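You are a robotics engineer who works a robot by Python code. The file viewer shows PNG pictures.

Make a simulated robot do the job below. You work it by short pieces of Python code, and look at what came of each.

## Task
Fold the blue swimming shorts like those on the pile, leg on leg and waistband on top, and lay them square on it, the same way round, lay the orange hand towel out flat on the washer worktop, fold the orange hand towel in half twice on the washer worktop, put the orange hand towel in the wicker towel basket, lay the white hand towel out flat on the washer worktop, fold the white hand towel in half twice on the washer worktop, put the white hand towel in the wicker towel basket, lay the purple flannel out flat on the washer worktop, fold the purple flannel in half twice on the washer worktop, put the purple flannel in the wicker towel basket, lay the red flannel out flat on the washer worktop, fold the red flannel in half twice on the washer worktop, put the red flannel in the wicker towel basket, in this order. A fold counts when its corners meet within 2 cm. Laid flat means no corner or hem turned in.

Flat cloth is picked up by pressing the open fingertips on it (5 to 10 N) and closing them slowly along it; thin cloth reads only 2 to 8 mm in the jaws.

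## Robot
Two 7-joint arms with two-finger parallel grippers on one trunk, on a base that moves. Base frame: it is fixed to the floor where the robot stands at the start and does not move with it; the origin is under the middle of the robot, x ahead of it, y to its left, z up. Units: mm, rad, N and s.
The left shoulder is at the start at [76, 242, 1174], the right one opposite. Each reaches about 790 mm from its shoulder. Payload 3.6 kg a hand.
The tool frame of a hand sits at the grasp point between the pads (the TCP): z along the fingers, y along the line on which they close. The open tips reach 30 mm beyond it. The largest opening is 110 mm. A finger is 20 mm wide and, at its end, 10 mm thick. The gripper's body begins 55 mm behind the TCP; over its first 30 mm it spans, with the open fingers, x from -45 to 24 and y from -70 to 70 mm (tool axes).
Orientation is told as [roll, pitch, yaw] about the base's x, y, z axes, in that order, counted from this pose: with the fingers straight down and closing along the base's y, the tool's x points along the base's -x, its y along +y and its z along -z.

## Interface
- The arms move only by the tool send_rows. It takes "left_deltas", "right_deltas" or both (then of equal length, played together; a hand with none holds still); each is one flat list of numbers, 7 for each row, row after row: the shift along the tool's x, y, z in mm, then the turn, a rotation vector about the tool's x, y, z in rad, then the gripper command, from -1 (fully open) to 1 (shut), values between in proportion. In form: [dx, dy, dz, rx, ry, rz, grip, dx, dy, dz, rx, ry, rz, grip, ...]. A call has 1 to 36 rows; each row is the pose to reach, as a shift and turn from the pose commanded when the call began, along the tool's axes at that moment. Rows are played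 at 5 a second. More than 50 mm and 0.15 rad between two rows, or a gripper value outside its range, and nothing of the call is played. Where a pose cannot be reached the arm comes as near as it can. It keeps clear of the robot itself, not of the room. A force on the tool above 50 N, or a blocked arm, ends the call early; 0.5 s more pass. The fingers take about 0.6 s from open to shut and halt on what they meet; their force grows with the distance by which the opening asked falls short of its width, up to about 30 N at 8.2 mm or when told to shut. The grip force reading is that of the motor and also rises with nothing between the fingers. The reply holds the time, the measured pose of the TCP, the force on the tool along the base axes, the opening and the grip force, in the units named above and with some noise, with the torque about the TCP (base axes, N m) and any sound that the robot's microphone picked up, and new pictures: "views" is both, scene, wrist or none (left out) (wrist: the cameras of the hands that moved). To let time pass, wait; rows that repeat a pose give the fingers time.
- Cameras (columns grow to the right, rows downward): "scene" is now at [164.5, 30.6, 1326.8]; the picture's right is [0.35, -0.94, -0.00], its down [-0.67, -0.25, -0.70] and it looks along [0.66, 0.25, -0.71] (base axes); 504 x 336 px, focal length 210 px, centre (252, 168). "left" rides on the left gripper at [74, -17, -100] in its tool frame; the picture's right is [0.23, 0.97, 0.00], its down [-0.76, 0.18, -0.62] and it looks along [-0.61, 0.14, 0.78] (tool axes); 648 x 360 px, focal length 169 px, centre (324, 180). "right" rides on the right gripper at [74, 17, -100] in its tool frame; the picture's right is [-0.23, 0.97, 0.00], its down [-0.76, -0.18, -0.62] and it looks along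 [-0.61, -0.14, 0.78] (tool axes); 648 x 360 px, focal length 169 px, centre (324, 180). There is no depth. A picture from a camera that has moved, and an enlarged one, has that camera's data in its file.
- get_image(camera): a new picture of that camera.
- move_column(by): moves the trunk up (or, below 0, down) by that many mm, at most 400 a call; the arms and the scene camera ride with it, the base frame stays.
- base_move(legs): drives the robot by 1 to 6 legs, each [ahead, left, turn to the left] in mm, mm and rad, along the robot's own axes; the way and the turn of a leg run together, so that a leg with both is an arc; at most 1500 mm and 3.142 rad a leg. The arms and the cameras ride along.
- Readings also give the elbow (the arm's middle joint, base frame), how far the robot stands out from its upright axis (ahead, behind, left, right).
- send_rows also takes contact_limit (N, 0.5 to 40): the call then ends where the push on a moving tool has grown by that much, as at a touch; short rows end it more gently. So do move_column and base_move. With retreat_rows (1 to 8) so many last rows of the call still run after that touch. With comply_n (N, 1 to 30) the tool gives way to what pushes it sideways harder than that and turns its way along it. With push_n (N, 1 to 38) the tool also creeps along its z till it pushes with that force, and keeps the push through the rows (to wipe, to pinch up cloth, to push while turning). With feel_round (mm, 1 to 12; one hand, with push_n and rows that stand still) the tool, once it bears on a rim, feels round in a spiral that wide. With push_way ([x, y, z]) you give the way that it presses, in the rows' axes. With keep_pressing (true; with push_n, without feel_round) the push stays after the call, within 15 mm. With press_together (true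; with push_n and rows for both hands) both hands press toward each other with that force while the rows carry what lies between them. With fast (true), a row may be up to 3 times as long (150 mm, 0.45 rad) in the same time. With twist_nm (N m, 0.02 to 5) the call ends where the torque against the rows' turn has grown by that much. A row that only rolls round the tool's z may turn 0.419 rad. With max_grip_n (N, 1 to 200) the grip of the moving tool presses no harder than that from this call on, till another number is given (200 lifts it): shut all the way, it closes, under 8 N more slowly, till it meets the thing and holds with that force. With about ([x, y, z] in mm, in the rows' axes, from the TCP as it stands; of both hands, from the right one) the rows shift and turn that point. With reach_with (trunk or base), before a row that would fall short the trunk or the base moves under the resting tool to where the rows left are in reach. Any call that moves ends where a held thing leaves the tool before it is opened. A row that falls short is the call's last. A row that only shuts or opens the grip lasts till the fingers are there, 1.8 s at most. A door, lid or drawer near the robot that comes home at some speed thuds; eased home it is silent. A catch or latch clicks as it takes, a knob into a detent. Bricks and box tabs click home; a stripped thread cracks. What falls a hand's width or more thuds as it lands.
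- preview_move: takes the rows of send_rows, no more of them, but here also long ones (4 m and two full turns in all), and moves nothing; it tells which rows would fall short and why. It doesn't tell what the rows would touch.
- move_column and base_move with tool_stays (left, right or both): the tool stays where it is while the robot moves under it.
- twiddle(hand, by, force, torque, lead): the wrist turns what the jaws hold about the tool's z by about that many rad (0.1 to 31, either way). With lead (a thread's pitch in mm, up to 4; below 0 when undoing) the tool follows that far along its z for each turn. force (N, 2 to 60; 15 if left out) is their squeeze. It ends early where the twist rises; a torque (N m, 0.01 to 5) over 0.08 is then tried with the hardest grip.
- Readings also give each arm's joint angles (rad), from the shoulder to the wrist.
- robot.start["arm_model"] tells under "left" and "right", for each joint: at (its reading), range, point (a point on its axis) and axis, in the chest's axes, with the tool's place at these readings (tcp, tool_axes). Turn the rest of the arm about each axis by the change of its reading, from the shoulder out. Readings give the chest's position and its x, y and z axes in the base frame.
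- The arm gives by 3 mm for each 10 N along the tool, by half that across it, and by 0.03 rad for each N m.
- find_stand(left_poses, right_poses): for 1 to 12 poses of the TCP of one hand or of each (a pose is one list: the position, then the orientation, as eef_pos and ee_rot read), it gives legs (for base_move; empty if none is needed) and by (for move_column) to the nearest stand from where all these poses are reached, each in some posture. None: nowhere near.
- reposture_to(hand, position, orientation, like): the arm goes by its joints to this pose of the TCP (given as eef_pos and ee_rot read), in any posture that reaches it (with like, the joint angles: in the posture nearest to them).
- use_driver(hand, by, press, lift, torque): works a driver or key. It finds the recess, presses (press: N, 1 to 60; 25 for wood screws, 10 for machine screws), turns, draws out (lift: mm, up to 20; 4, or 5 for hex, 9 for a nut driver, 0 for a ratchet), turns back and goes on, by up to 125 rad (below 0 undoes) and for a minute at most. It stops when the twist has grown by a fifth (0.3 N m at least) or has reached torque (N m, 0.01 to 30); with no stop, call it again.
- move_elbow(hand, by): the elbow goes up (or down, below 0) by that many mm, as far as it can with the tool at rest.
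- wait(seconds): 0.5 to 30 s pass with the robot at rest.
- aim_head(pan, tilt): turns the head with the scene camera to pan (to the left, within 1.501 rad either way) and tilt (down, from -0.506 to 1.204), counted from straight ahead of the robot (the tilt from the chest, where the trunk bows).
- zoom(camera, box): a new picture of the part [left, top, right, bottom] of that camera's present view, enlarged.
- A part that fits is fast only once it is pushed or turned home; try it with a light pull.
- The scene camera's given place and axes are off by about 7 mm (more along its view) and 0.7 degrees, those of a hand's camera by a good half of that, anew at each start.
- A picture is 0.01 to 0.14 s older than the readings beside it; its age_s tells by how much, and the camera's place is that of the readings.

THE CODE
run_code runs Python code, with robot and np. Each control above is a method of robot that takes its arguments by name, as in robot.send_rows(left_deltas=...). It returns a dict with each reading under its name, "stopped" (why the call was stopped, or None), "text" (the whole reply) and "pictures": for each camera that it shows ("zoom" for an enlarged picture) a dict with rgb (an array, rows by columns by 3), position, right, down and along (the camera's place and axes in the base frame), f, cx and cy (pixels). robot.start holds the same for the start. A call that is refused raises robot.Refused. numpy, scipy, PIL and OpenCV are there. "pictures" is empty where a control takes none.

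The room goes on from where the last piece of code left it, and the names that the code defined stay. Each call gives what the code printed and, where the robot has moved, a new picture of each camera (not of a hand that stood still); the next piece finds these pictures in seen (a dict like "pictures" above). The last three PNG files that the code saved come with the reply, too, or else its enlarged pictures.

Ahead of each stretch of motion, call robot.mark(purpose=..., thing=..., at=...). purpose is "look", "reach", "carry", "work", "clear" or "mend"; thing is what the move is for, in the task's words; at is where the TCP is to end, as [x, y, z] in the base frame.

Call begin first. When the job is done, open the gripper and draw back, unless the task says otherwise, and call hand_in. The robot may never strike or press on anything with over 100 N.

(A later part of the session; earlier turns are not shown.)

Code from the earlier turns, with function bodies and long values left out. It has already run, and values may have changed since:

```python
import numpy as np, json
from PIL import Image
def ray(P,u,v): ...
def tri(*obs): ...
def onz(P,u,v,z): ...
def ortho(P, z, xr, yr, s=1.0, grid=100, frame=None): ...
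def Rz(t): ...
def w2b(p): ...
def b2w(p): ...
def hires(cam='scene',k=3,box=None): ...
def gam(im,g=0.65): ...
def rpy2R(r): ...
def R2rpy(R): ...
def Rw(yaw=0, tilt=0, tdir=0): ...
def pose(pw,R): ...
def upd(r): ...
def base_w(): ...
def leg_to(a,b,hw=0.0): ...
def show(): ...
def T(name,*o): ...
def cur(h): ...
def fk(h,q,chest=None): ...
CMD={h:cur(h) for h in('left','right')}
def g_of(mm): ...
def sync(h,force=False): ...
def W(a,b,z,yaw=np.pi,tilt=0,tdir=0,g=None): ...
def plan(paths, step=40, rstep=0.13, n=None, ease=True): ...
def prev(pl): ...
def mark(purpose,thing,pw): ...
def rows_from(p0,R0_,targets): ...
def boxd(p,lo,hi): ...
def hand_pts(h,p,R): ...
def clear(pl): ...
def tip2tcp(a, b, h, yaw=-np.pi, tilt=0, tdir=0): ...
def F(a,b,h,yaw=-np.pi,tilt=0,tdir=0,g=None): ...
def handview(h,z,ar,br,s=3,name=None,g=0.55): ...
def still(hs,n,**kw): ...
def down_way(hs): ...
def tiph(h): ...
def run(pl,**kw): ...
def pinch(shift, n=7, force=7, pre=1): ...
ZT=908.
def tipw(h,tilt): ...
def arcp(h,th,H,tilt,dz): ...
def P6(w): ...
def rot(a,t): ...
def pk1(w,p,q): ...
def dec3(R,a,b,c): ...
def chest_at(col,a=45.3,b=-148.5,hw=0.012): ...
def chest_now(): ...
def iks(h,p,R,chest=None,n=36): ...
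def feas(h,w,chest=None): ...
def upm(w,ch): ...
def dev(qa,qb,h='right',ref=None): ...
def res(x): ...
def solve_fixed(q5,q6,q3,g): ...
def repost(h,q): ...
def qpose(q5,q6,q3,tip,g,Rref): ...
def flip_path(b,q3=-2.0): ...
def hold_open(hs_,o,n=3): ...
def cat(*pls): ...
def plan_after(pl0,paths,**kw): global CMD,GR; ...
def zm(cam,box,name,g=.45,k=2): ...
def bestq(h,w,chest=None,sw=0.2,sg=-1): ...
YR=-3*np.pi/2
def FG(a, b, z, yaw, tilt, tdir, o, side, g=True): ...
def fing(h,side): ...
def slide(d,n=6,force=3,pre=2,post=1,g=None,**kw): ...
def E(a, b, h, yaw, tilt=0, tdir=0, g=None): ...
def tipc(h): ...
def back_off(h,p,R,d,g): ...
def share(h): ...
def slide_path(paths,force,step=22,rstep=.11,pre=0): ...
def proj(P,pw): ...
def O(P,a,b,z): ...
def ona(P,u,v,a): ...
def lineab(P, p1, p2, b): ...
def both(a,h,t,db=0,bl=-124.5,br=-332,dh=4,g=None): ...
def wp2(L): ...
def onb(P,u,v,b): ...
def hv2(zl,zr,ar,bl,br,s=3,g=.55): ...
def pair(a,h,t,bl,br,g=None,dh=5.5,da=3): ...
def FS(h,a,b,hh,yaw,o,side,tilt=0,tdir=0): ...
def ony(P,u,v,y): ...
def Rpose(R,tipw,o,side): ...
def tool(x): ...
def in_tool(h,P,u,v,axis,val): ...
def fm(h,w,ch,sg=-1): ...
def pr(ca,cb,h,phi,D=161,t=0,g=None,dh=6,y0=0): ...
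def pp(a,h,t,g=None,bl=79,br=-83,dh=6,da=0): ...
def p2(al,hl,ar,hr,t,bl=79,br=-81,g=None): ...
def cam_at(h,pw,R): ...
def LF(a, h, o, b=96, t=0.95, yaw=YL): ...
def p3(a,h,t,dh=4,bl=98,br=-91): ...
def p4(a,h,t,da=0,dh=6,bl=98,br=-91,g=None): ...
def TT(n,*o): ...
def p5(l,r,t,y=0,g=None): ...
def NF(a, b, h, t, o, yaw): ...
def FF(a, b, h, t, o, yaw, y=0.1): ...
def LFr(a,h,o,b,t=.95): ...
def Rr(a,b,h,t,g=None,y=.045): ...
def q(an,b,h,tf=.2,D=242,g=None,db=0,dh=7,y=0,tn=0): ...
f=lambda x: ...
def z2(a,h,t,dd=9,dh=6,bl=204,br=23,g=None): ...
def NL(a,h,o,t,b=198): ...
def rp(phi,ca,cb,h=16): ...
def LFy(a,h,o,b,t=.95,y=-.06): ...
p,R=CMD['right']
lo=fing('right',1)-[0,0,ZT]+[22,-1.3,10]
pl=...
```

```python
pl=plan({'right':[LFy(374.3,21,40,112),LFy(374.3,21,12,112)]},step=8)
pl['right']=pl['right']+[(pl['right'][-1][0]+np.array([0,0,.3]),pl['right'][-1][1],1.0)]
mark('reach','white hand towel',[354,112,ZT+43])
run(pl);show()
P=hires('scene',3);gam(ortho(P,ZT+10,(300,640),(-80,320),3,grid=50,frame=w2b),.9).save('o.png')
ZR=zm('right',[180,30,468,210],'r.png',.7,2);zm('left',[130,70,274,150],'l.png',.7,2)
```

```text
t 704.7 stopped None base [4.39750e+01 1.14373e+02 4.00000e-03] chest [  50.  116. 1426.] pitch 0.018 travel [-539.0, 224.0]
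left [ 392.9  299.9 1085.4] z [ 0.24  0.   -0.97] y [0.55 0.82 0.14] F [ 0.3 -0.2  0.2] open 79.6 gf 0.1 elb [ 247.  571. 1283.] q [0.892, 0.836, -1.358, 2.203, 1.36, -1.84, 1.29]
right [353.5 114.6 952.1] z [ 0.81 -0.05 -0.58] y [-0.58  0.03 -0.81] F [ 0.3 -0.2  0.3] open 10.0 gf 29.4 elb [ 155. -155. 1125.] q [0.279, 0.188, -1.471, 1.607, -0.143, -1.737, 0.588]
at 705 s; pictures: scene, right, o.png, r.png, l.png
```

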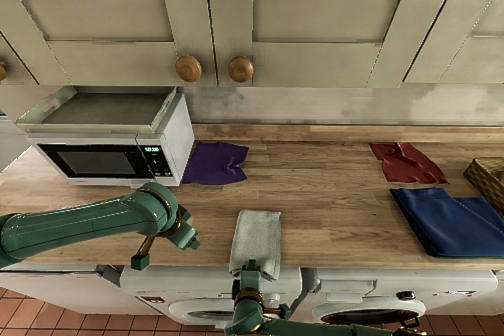

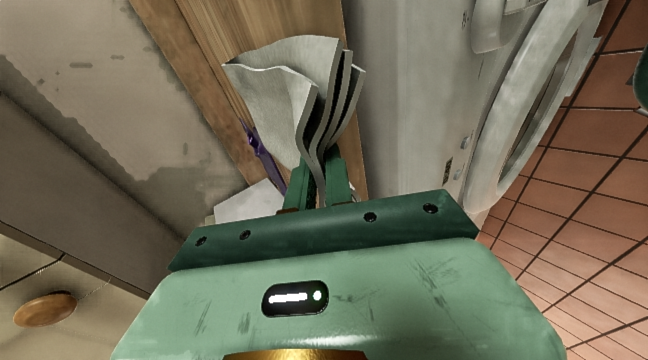

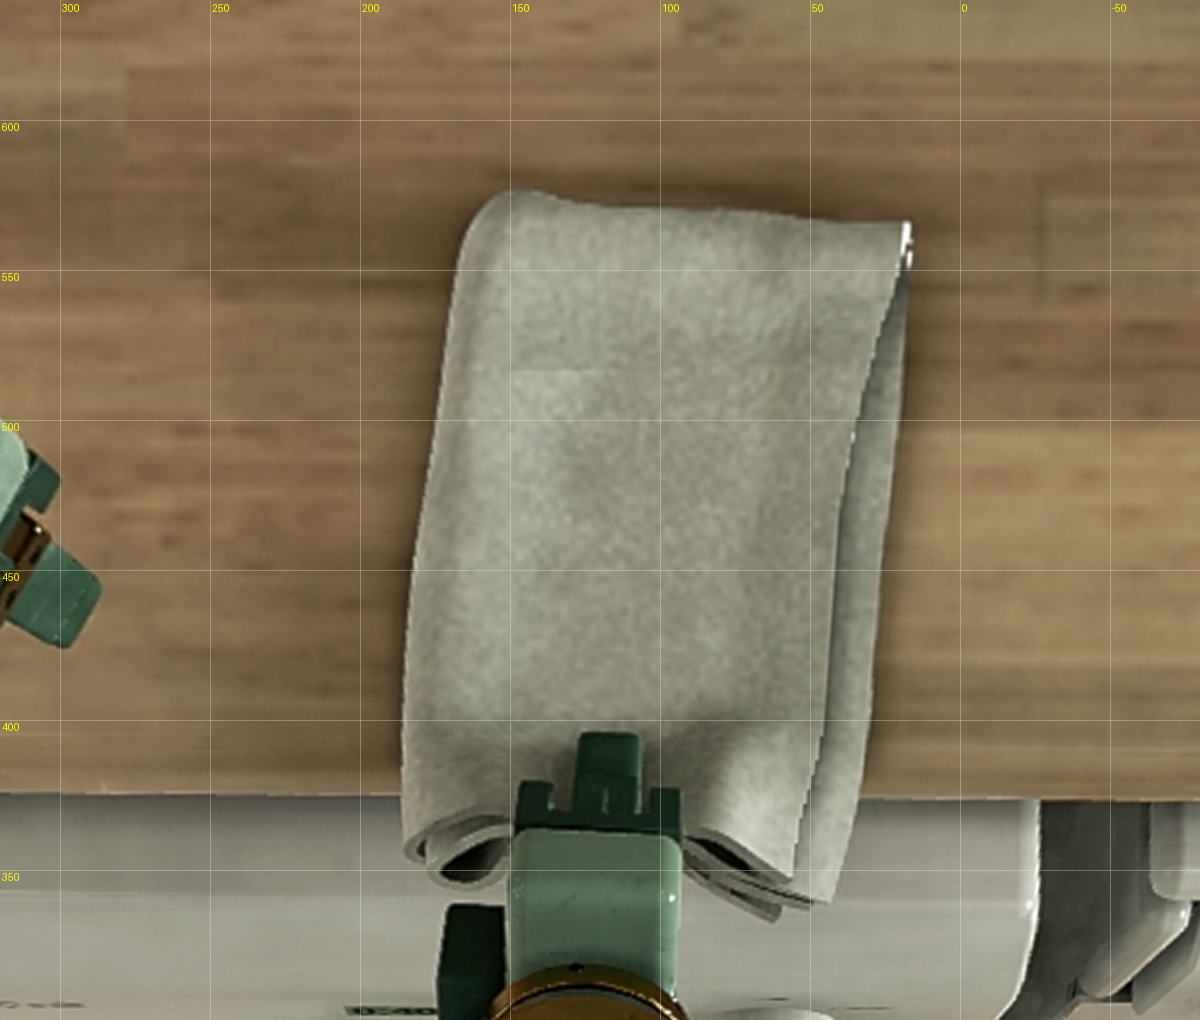

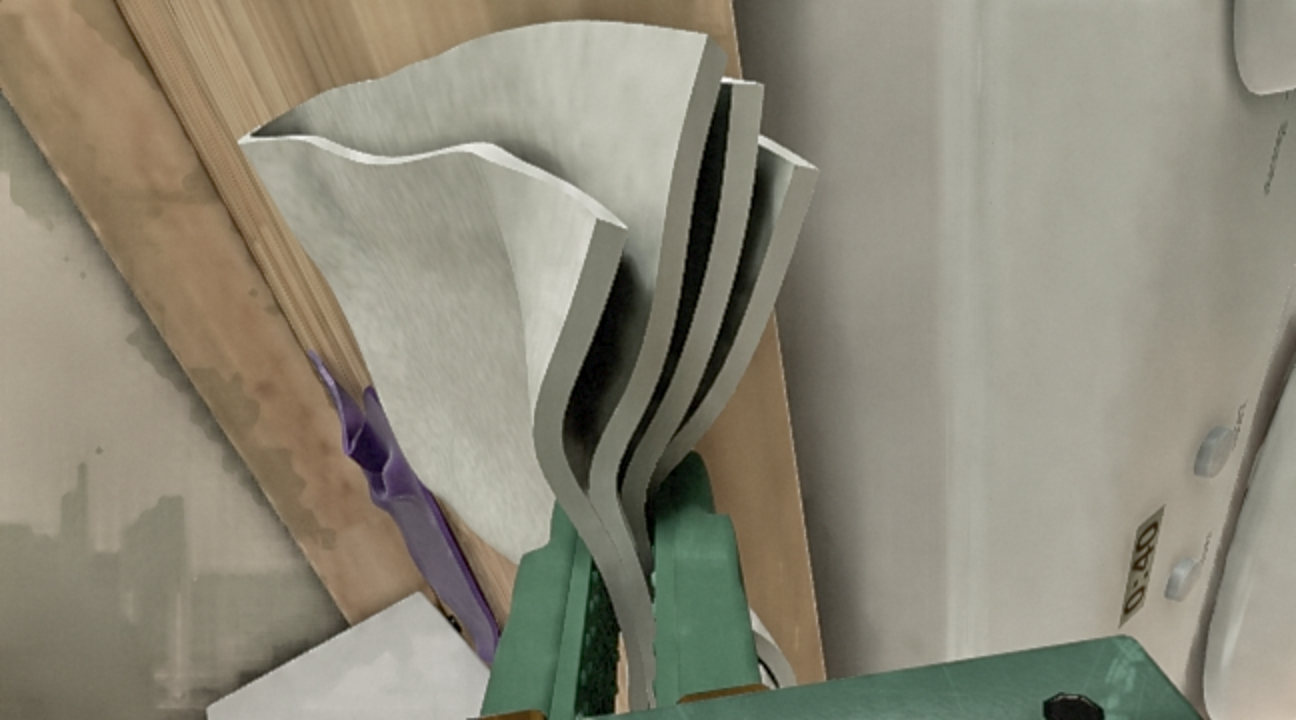

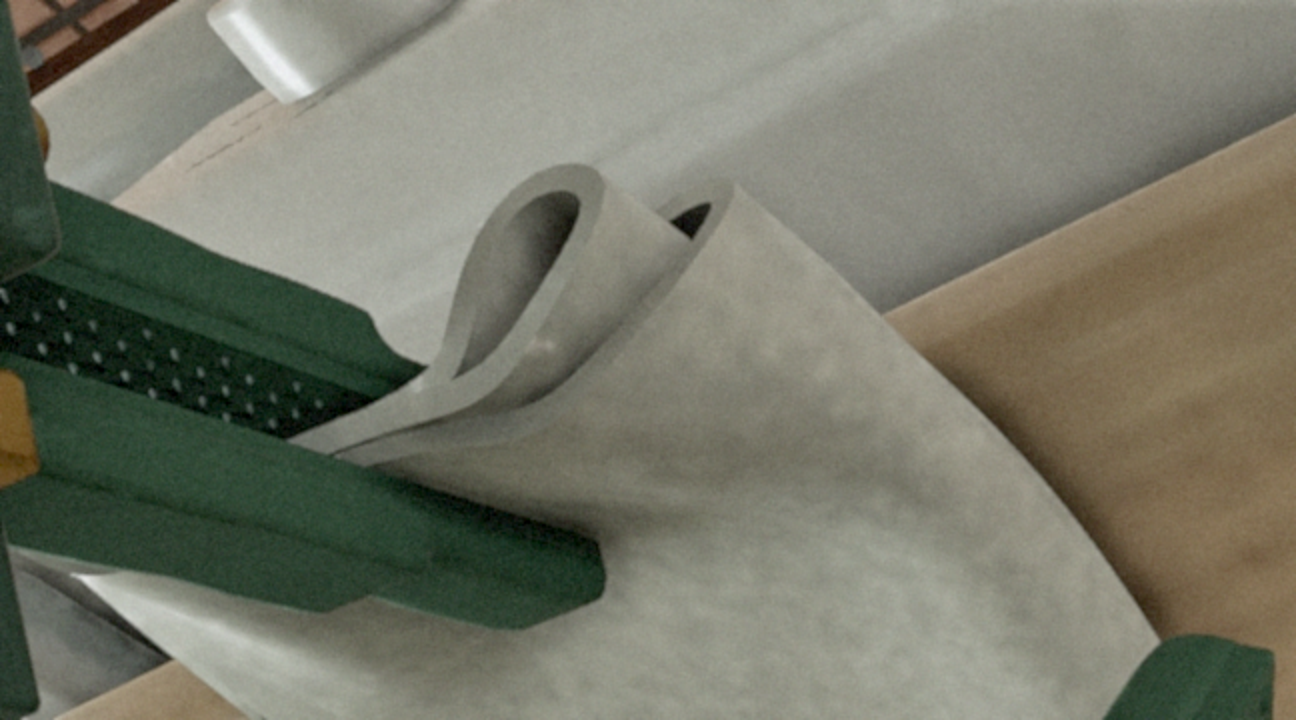

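```python
pl=plan({'right':[E(400,111,100,YR-.06,.8,-.06),E(440,104,215,YR-.04,.6,-.04),E(452,30,290,YR,.52,0),Rr(455,-122,315,.52)]},step=36)
mark('carry','white hand towel',[440,-896,ZT+341])
if prev(pl) and clear(pl):
    run(pl);show()
    r=upd(robot.base_move(legs=[leg_to(38,-660,0.0)]));sync('left',True);sync('right',True);show();print(tipc('right'))
    P=hires('scene',3);Image.fromarray(P['rgb']).save('s.png');PR=hires('right',2);gam(PR['rgb'],.7).save('r.png')
    gam(ortho(PR,ZT+35,(380,820),(-1100,-760),3,grid=50,frame=w2b),.7).save('o.png')
```

```text
15 rows: every row is in reach
clearances {}
t 709.1 stopped None base [4.39750e+01 1.14373e+02 4.00000e-03] chest [  50.  116. 1426.] pitch 0.018 travel [-539.0, 224.0]
left [ 393.   299.8 1085.4] z [ 0.24  0.   -0.97] y [0.55 0.82 0.14] F [ 0.3 -0.4  0.1] open 79.6 gf 0.1 elb [ 247.  571. 1283.] q [0.892, 0.836, -1.358, 2.203, 1.36, -1.84, 1.29]
right [ 440.  -122.2 1249.4] z [ 0.5   0.02 -0.87] y [-0.87 -0.04 -0.5 ] F [ 0.3  0.1 -0.1] open 9.9 gf 29.5 elb [ 232. -386. 1360.] q [1.121, 1.073, -1.091, 2.391, 1.602, -1.92, 0.211]
t 714.7 stopped None base [ 3.41040e+01 -6.63252e+02 -6.00000e-03] chest [  41. -659. 1426.] pitch 0.018 travel [-539.0, 224.0]
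left [ 387.3 -479.9 1085.4] z [ 0.24 -0.   -0.97] y [0.56 0.81 0.14] F [ 0.4 -0.2  0. ] open 79.6 gf 0.0 elb [ 246. -208. 1283.] q [0.892, 0.836, -1.358, 2.203, 1.36, -1.84, 1.29]
right [ 427.9 -901.9 1249.9] z [ 0.5   0.01 -0.87] y [-0.87 -0.03 -0.5 ] F [-0.2  0.1 -0.3] open 9.9 gf 28.9 elb [  215. -1163.  1360.] q [1.124, 1.07, -1.093, 2.391, 1.604, -1.923, 0.215]
[ 442.8 -901.6  315.8]
at 716 s; pictures: scene, right, left, s.png, r.png, o.png
```

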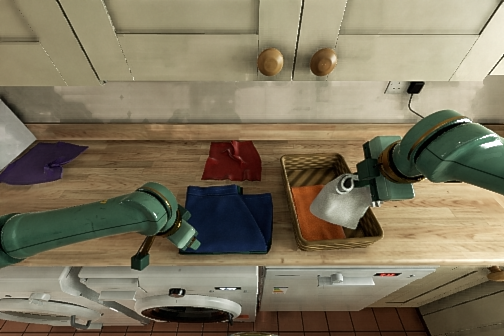

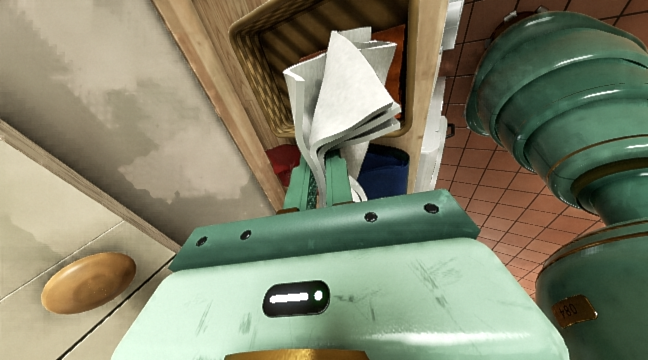

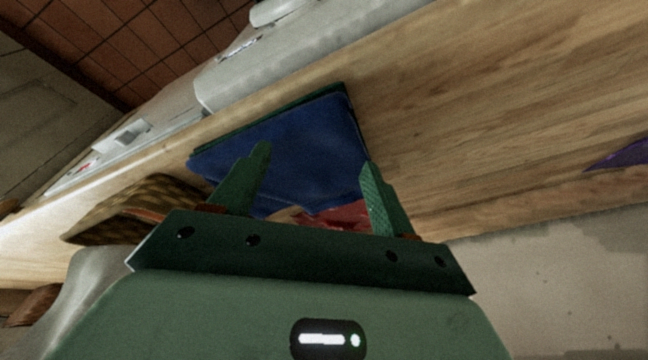

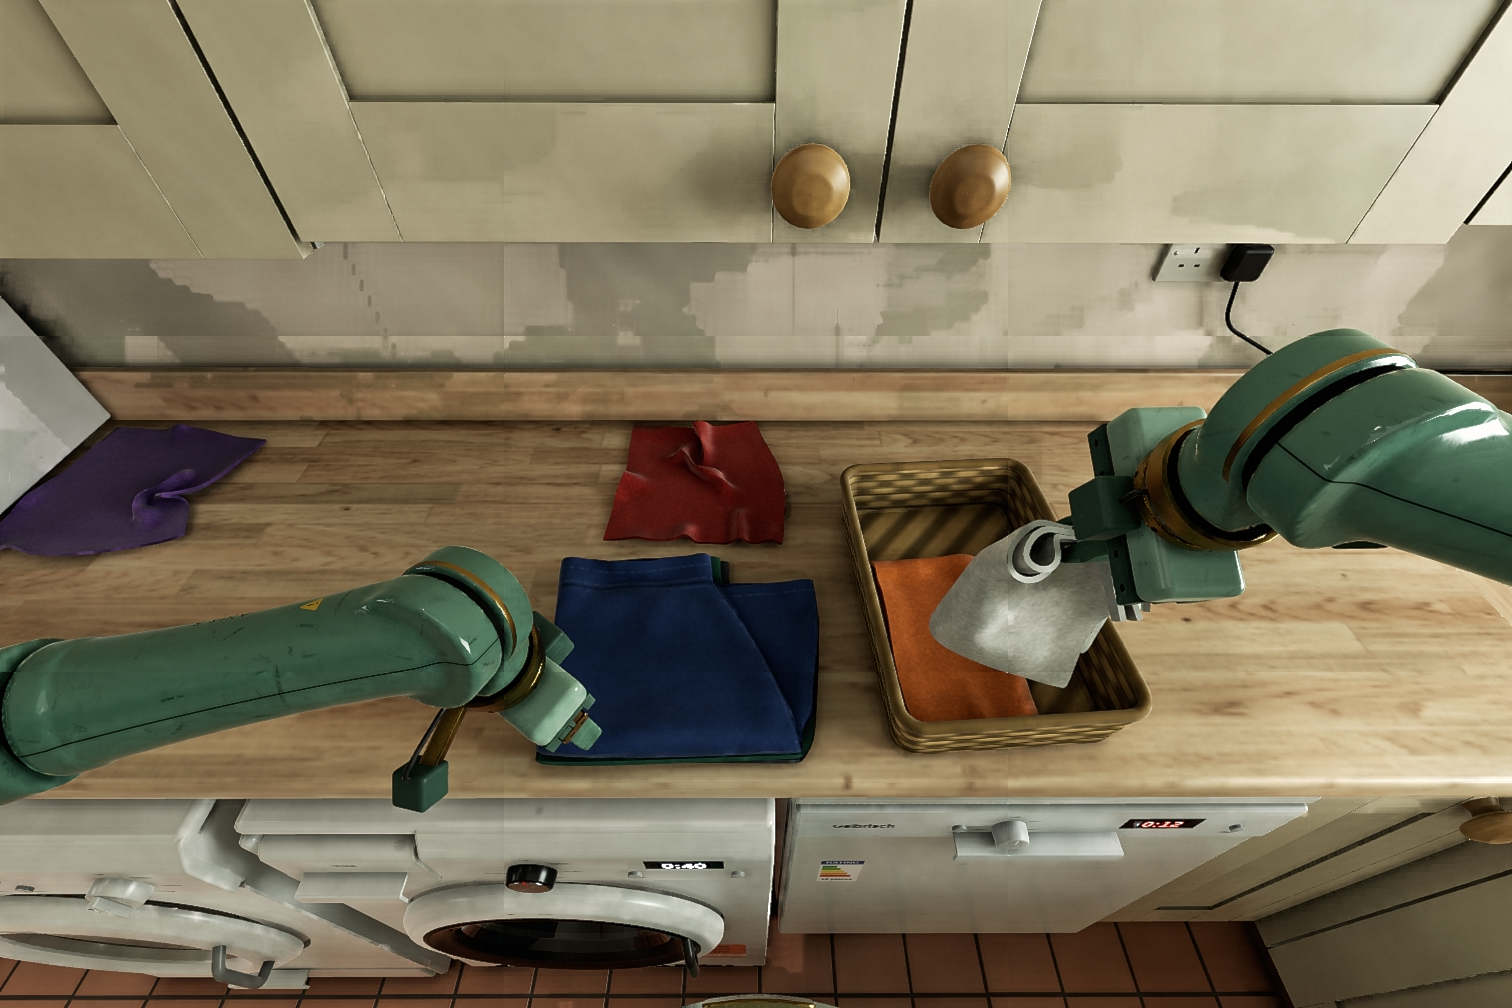

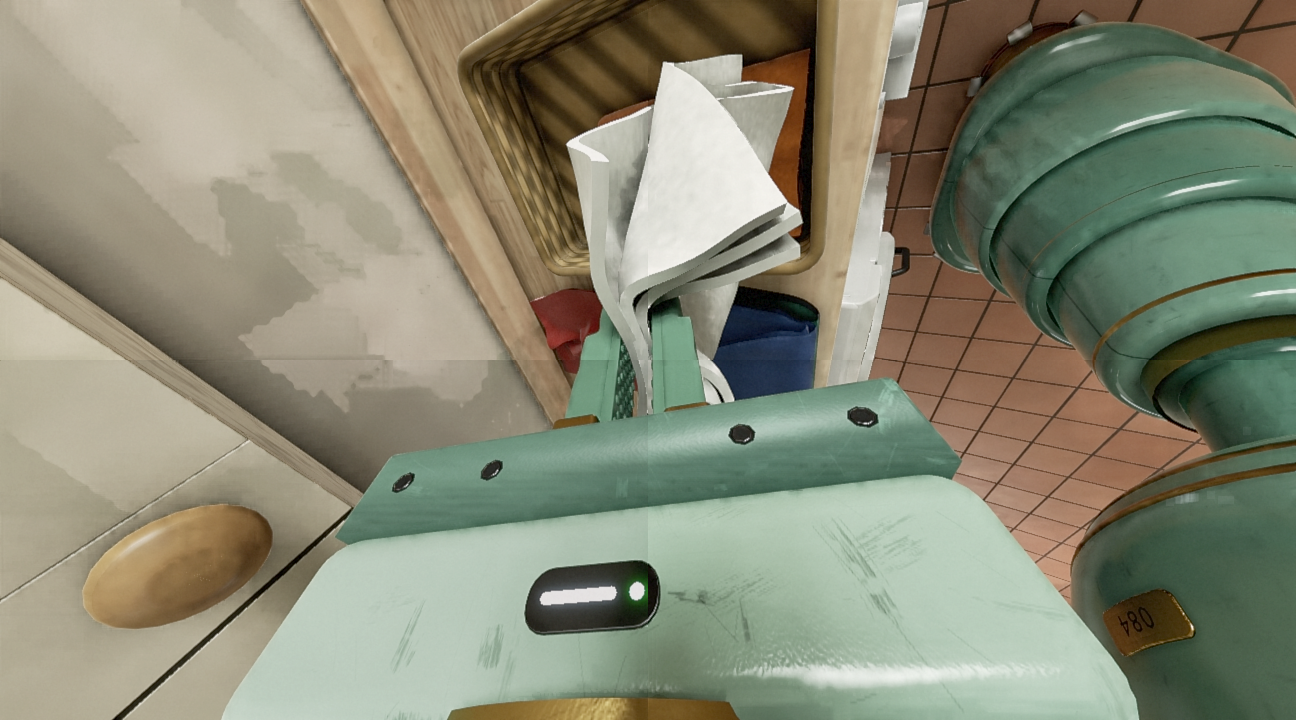

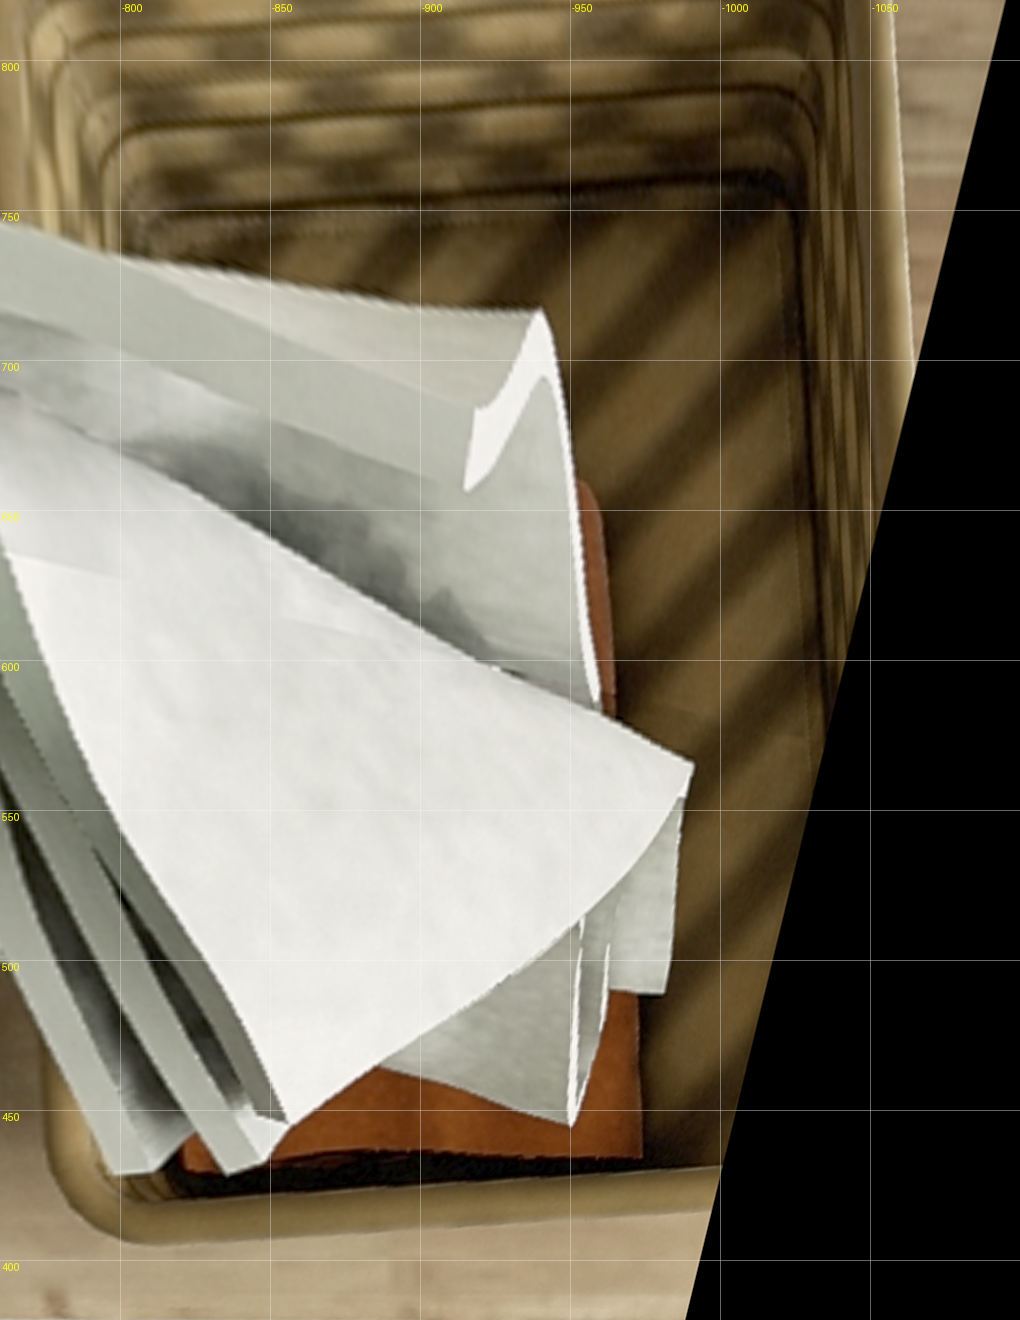

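```python
print(b2w(onz(PR,520,65,ZT+14))-[0,0,ZT], 'far right floor corner')
TT('white end R',(P,1066,686),(PR,793,88))
path=[Rr(520,-899,292,.58),Rr(620,-894,256,.68),Rr(700,-890,228,.72),Rr(726,-889,210,.72),Rr(708,-890,180,.72),Rr(655,-892,130,.7),Rr(600,-895,92,.66),Rr(566,-897,74,.62)]
pl=plan({'right':path},step=24);prev(pl);clear(pl)
def bclear(pl,h='right'):
    m=99
    for p,R,g in pl[h]:
        o=(1-g)*55
        pts=hand_pts(h,p,R)+[(b2w(p+R@np.array([0,s*(o/2+10),z])),10) for s in(-1,1) for z in(20,-10,-40)]
        for c,r in pts:
            q=Rz(-.045)@(c-np.array([598,-922,ZT+93]))
            dx,dy=abs(q[0])-178,abs(q[1])-118
            d=np.hypot(max(dx,0),max(dy,0)) if max(dx,dy)>0 else -max(dx,dy)
            dd=np.hypot(d,max(q[2],0))-r-8
            m=min(m,dd)
    print('basket rim clearance',round(m));return m>3
bclear(pl);bclear(plan_after(pl,{'right':[Rr(558,-897,48,.62),Rr(540,-897,48,.55,40)]}))
```

```text
[  770.91606608 -1027.20969089    14.        ] far right floor corner
white end R [ 427.9 -957.   122. ] [0.3 0.3]
23 rows: every row is in reach
clearances {('right', 'knobs2'): 33, ('right', 'cupboard'): 36}
basket rim clearance 19
basket rim clearance -8
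at 716 s; pictures: scene
```

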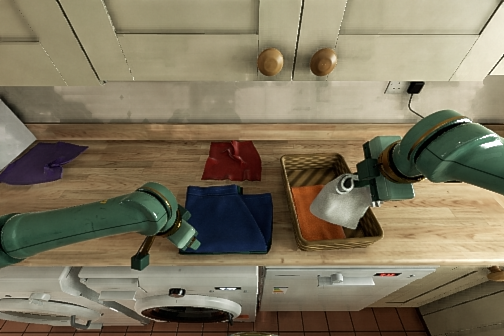

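```python
path=[Rr(520,-899,294,.58),Rr(620,-894,260,.68),Rr(700,-890,234,.72),Rr(731,-889,213,.72),Rr(714,-890,182,.72),Rr(660,-892,132,.7),Rr(606,-895,98,.64),Rr(572,-897,82,.58)]
pl=plan({'right':path},step=22)
mark('carry','white hand towel',[545,-897,ZT+75])
if prev(pl) and clear(pl) and bclear(pl):
    run(pl);show();print(tipc('right'))
    P=hires('scene',3);gam(P['rgb'][420:780,800:1260],.7).resize((1380,1080),Image.BICUBIC).save('s.png');PR=hires('right',2);gam(PR['rgb'],.7).save('r.png')
```

```text
25 rows: every row is in reach
clearances {('right', 'knobs2'): 27, ('right', 'cupboard'): 31}
basket rim clearance 32
t 721.7 stopped None base [ 3.40690e+01 -6.63031e+02 -6.00000e-03] chest [  41. -659. 1426.] pitch 0.018 travel [-539.0, 224.0]
left [ 387.3 -480.3 1085.4] z [ 0.24 -0.   -0.97] y [0.56 0.81 0.14] F [ 0.5 -0.2  0.2] open 79.6 gf 0.1 elb [ 246. -208. 1283.] q [0.892, 0.836, -1.358, 2.203, 1.36, -1.84, 1.29]
right [ 555.9 -898.4 1015.2] z [ 0.55  0.02 -0.83] y [-0.83 -0.04 -0.55] F [ 0.6 -0.1  0.2] open 9.9 gf 28.6 elb [  232. -1082.  1238.] q [0.721, 0.695, -1.127, 1.571, 0.801, -1.169, -0.354]
[ 572.4 -897.7   82.2]
at 722 s; pictures: scene, right, s.png, r.png
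```

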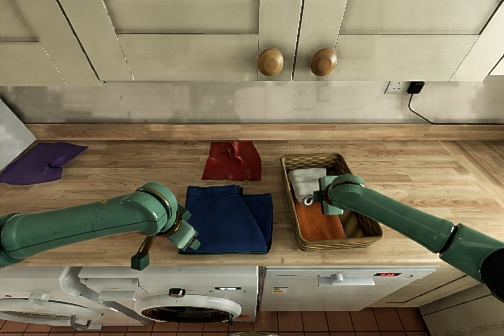

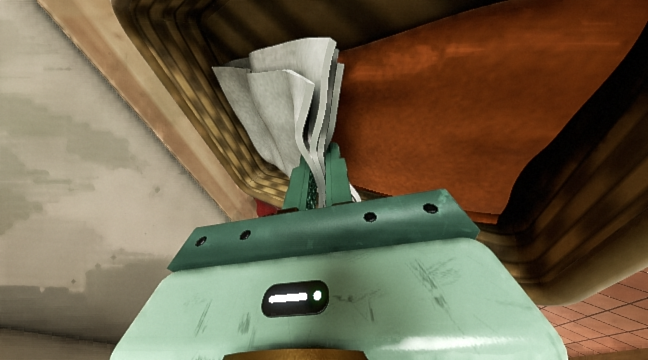

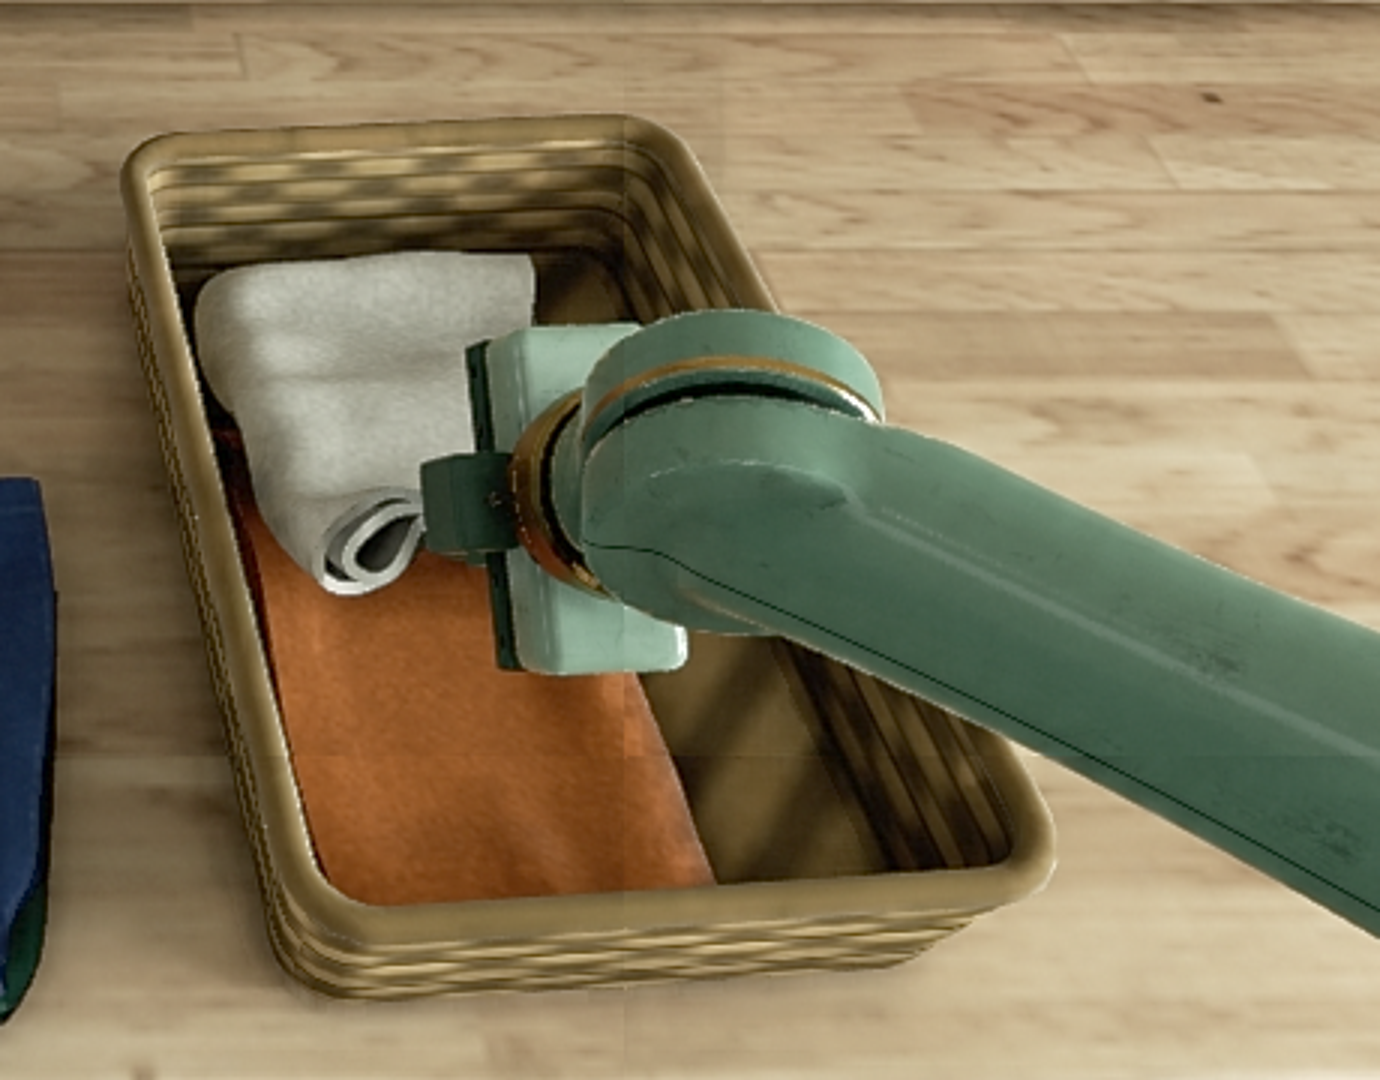

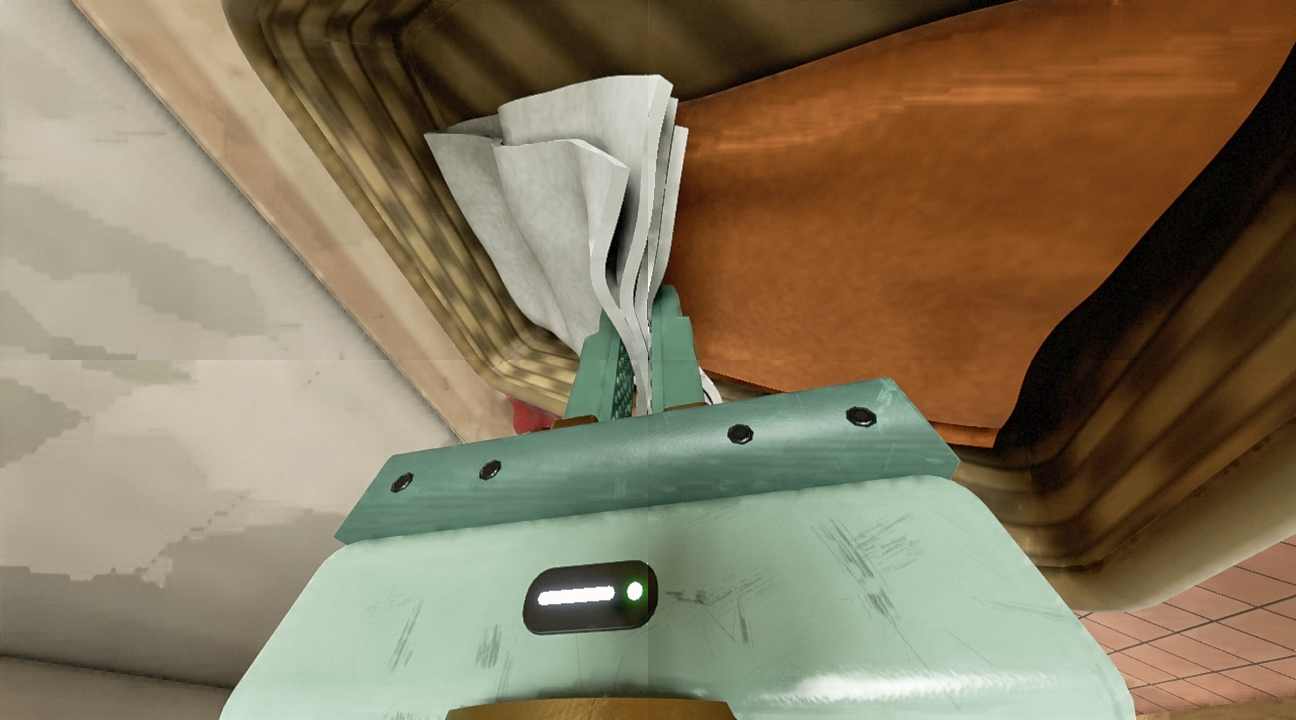

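```python
y=.045
pl=plan({'right':[Rr(565,-897,62,.54),Rr(563,-897,47,.5)]},step=14)
pl=plan_after(pl,{'right':[FF(567.5,-896.8,49.5,.36,26,YR,y),FF(567.5,-896.8,50,.16,50,YR,y),FF(569,-896.8,70,.14,58,YR,y),FF(566,-893,125,.2,62,YR,y)]},step=14)
mark('carry','white hand towel',[548,-897,ZT+73])
if prev(pl) and clear(pl) and bclear(pl):
    n1=4
    run({'right':pl['right'][:n1]});mark('clear','white hand towel',[530,-894,ZT+148]);run({'right':pl['right'][n1:]});show();print(tipc('right'))
    P=hires('scene',3);gam(P['rgb'][420:780,800:1260],.7).resize((1380,1080),Image.BICUBIC).save('s.png');PR=hires('right',2);gam(PR['rgb'],.7).save('r.png')
    gam(ortho(PR,ZT+48,(420,790),(-1060,-780),3,grid=20,frame=w2b),.8).save('o.png')
```

```text
14 rows: every row is in reach
clearances {}
basket rim clearance 17
t 725.4 stopped None base [ 3.40690e+01 -6.63031e+02 -6.00000e-03] chest [  41. -659. 1426.] pitch 0.018 travel [-539.0, 224.0]
left [ 387.2 -480.4 1085.5] z [ 0.24 -0.   -0.97] y [0.56 0.81 0.14] F [ 0.4 -0.3  0.1] open 79.6 gf 0.1 elb [ 245. -207. 1283.] q [0.892, 0.836, -1.358, 2.201, 1.36, -1.838, 1.29]
right [ 529.8 -894.9 1056.9] z [ 0.2   0.01 -0.98] y [-0.98 -0.04 -0.2 ] F [ 0.4 -0.3  0.5] open 61.0 gf 0.1 elb [  268. -1078.  1275.] q [0.923, 0.677, -1.171, 1.548, 1.417, -1.627, -0.335]
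[ 535.9 -894.7  119.5]
at 725 s; pictures: scene, right, s.png, r.png, o.png
```

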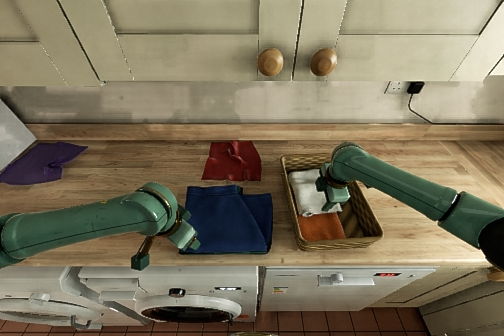

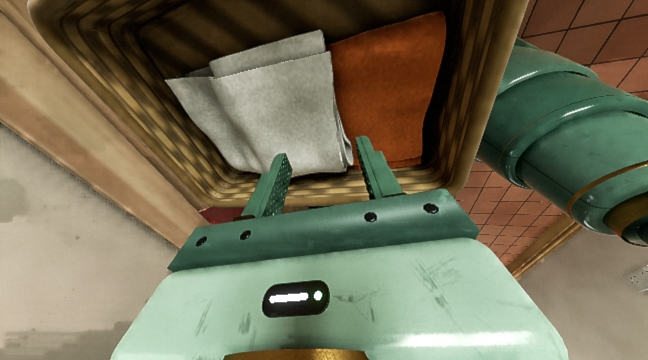

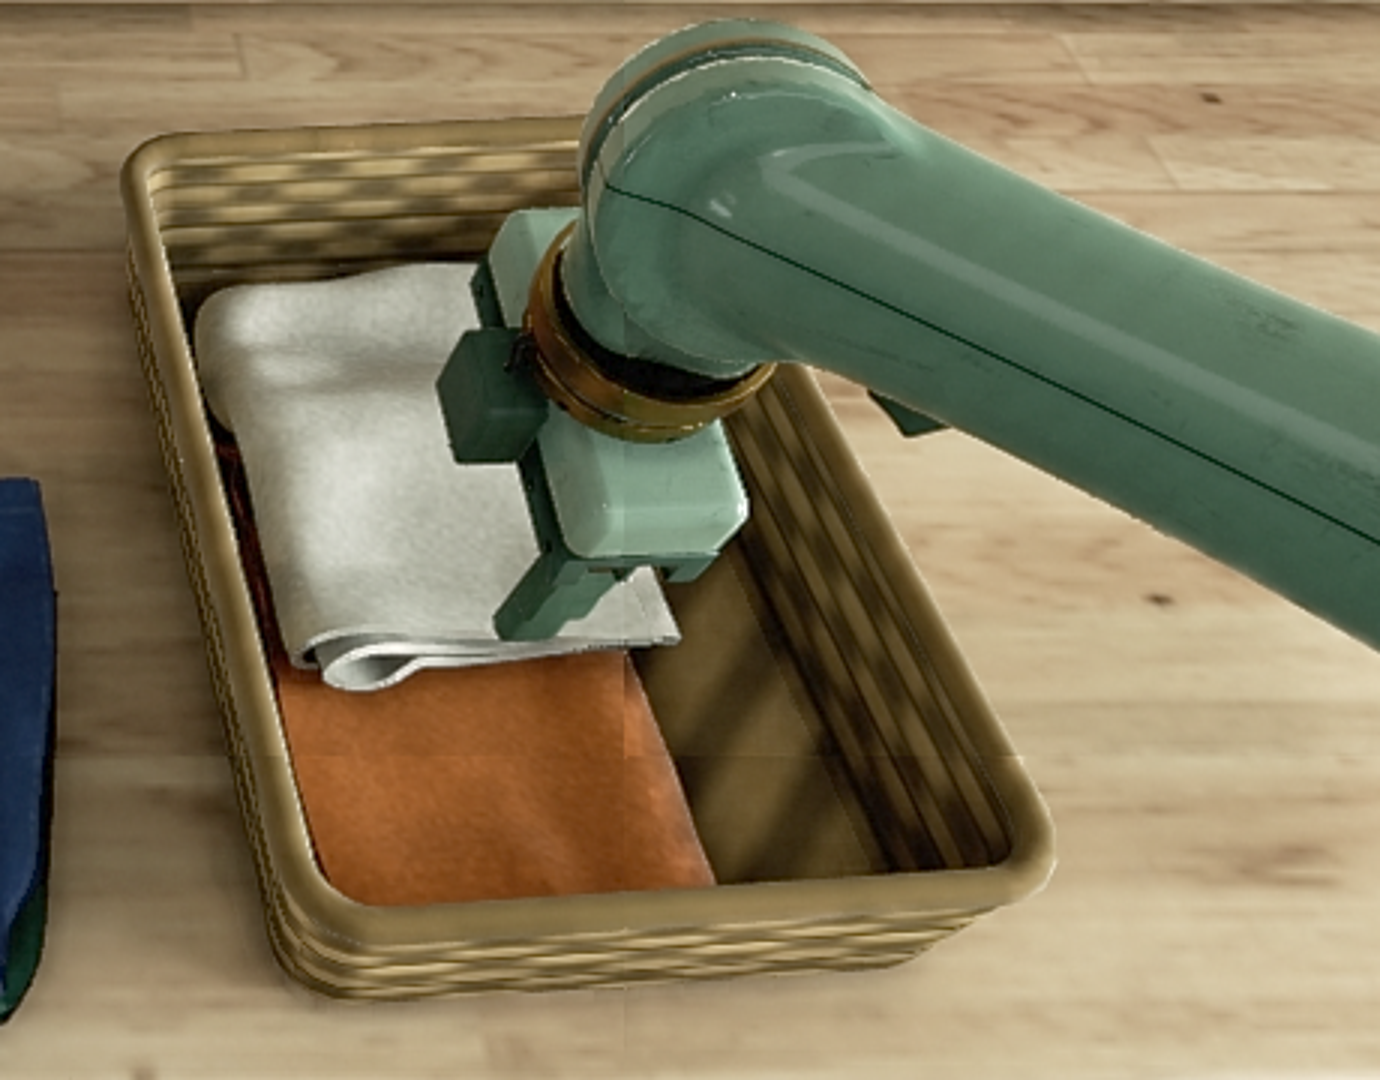

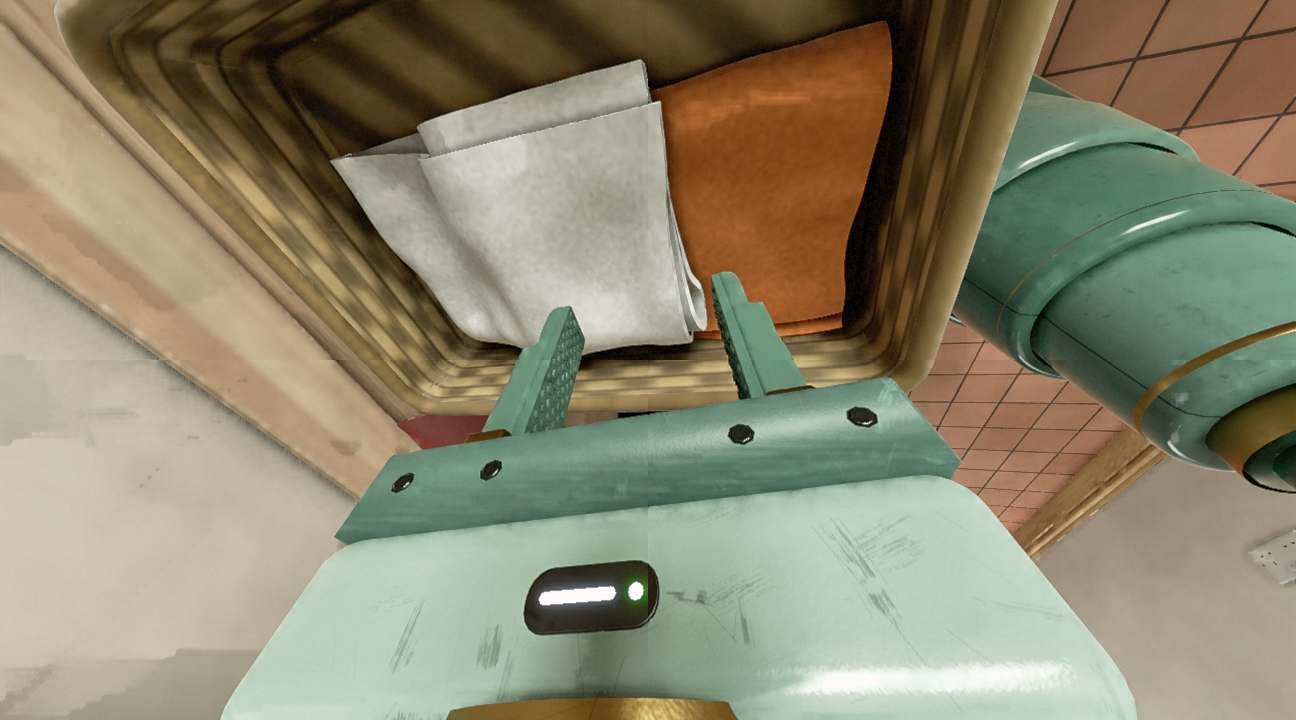

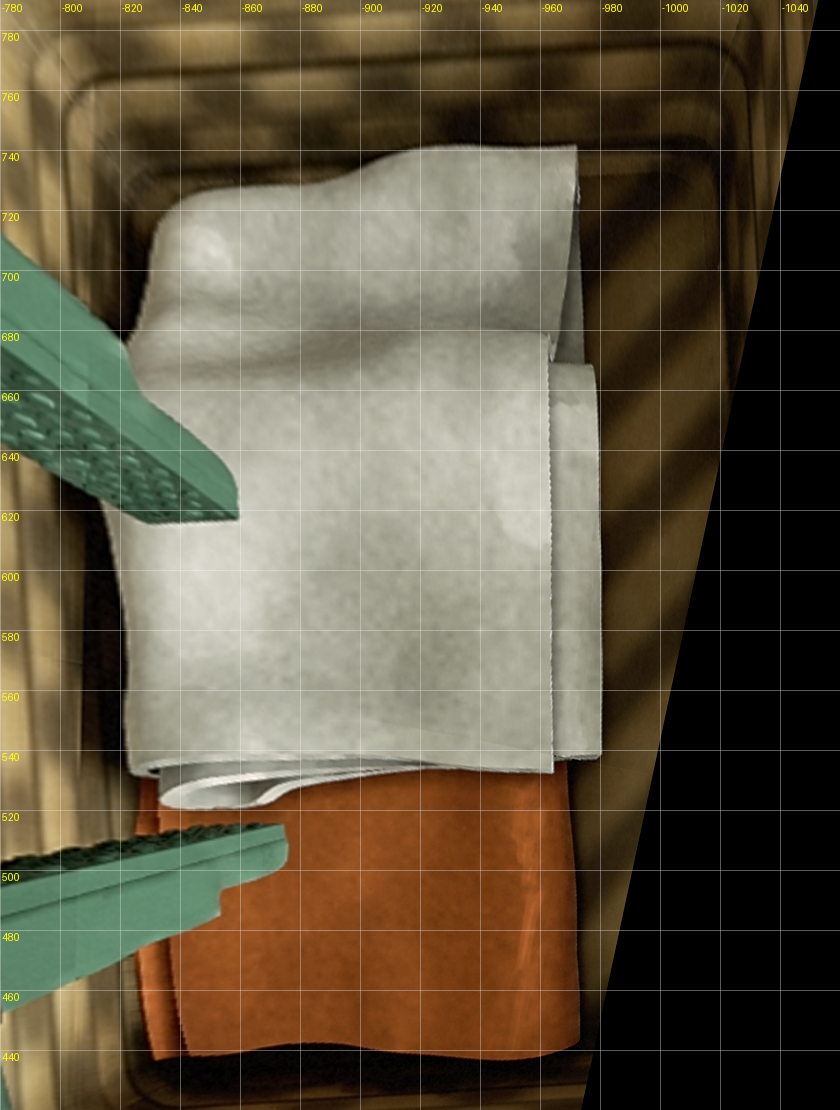

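```python
ZR=zm('right',[290,20,362,70],'r.png',.7,2);ZS=zm('scene',[318,198,354,222],'s.png',.7,2.5)
```

```text
at 725 s; pictures: r.png, s.png
```

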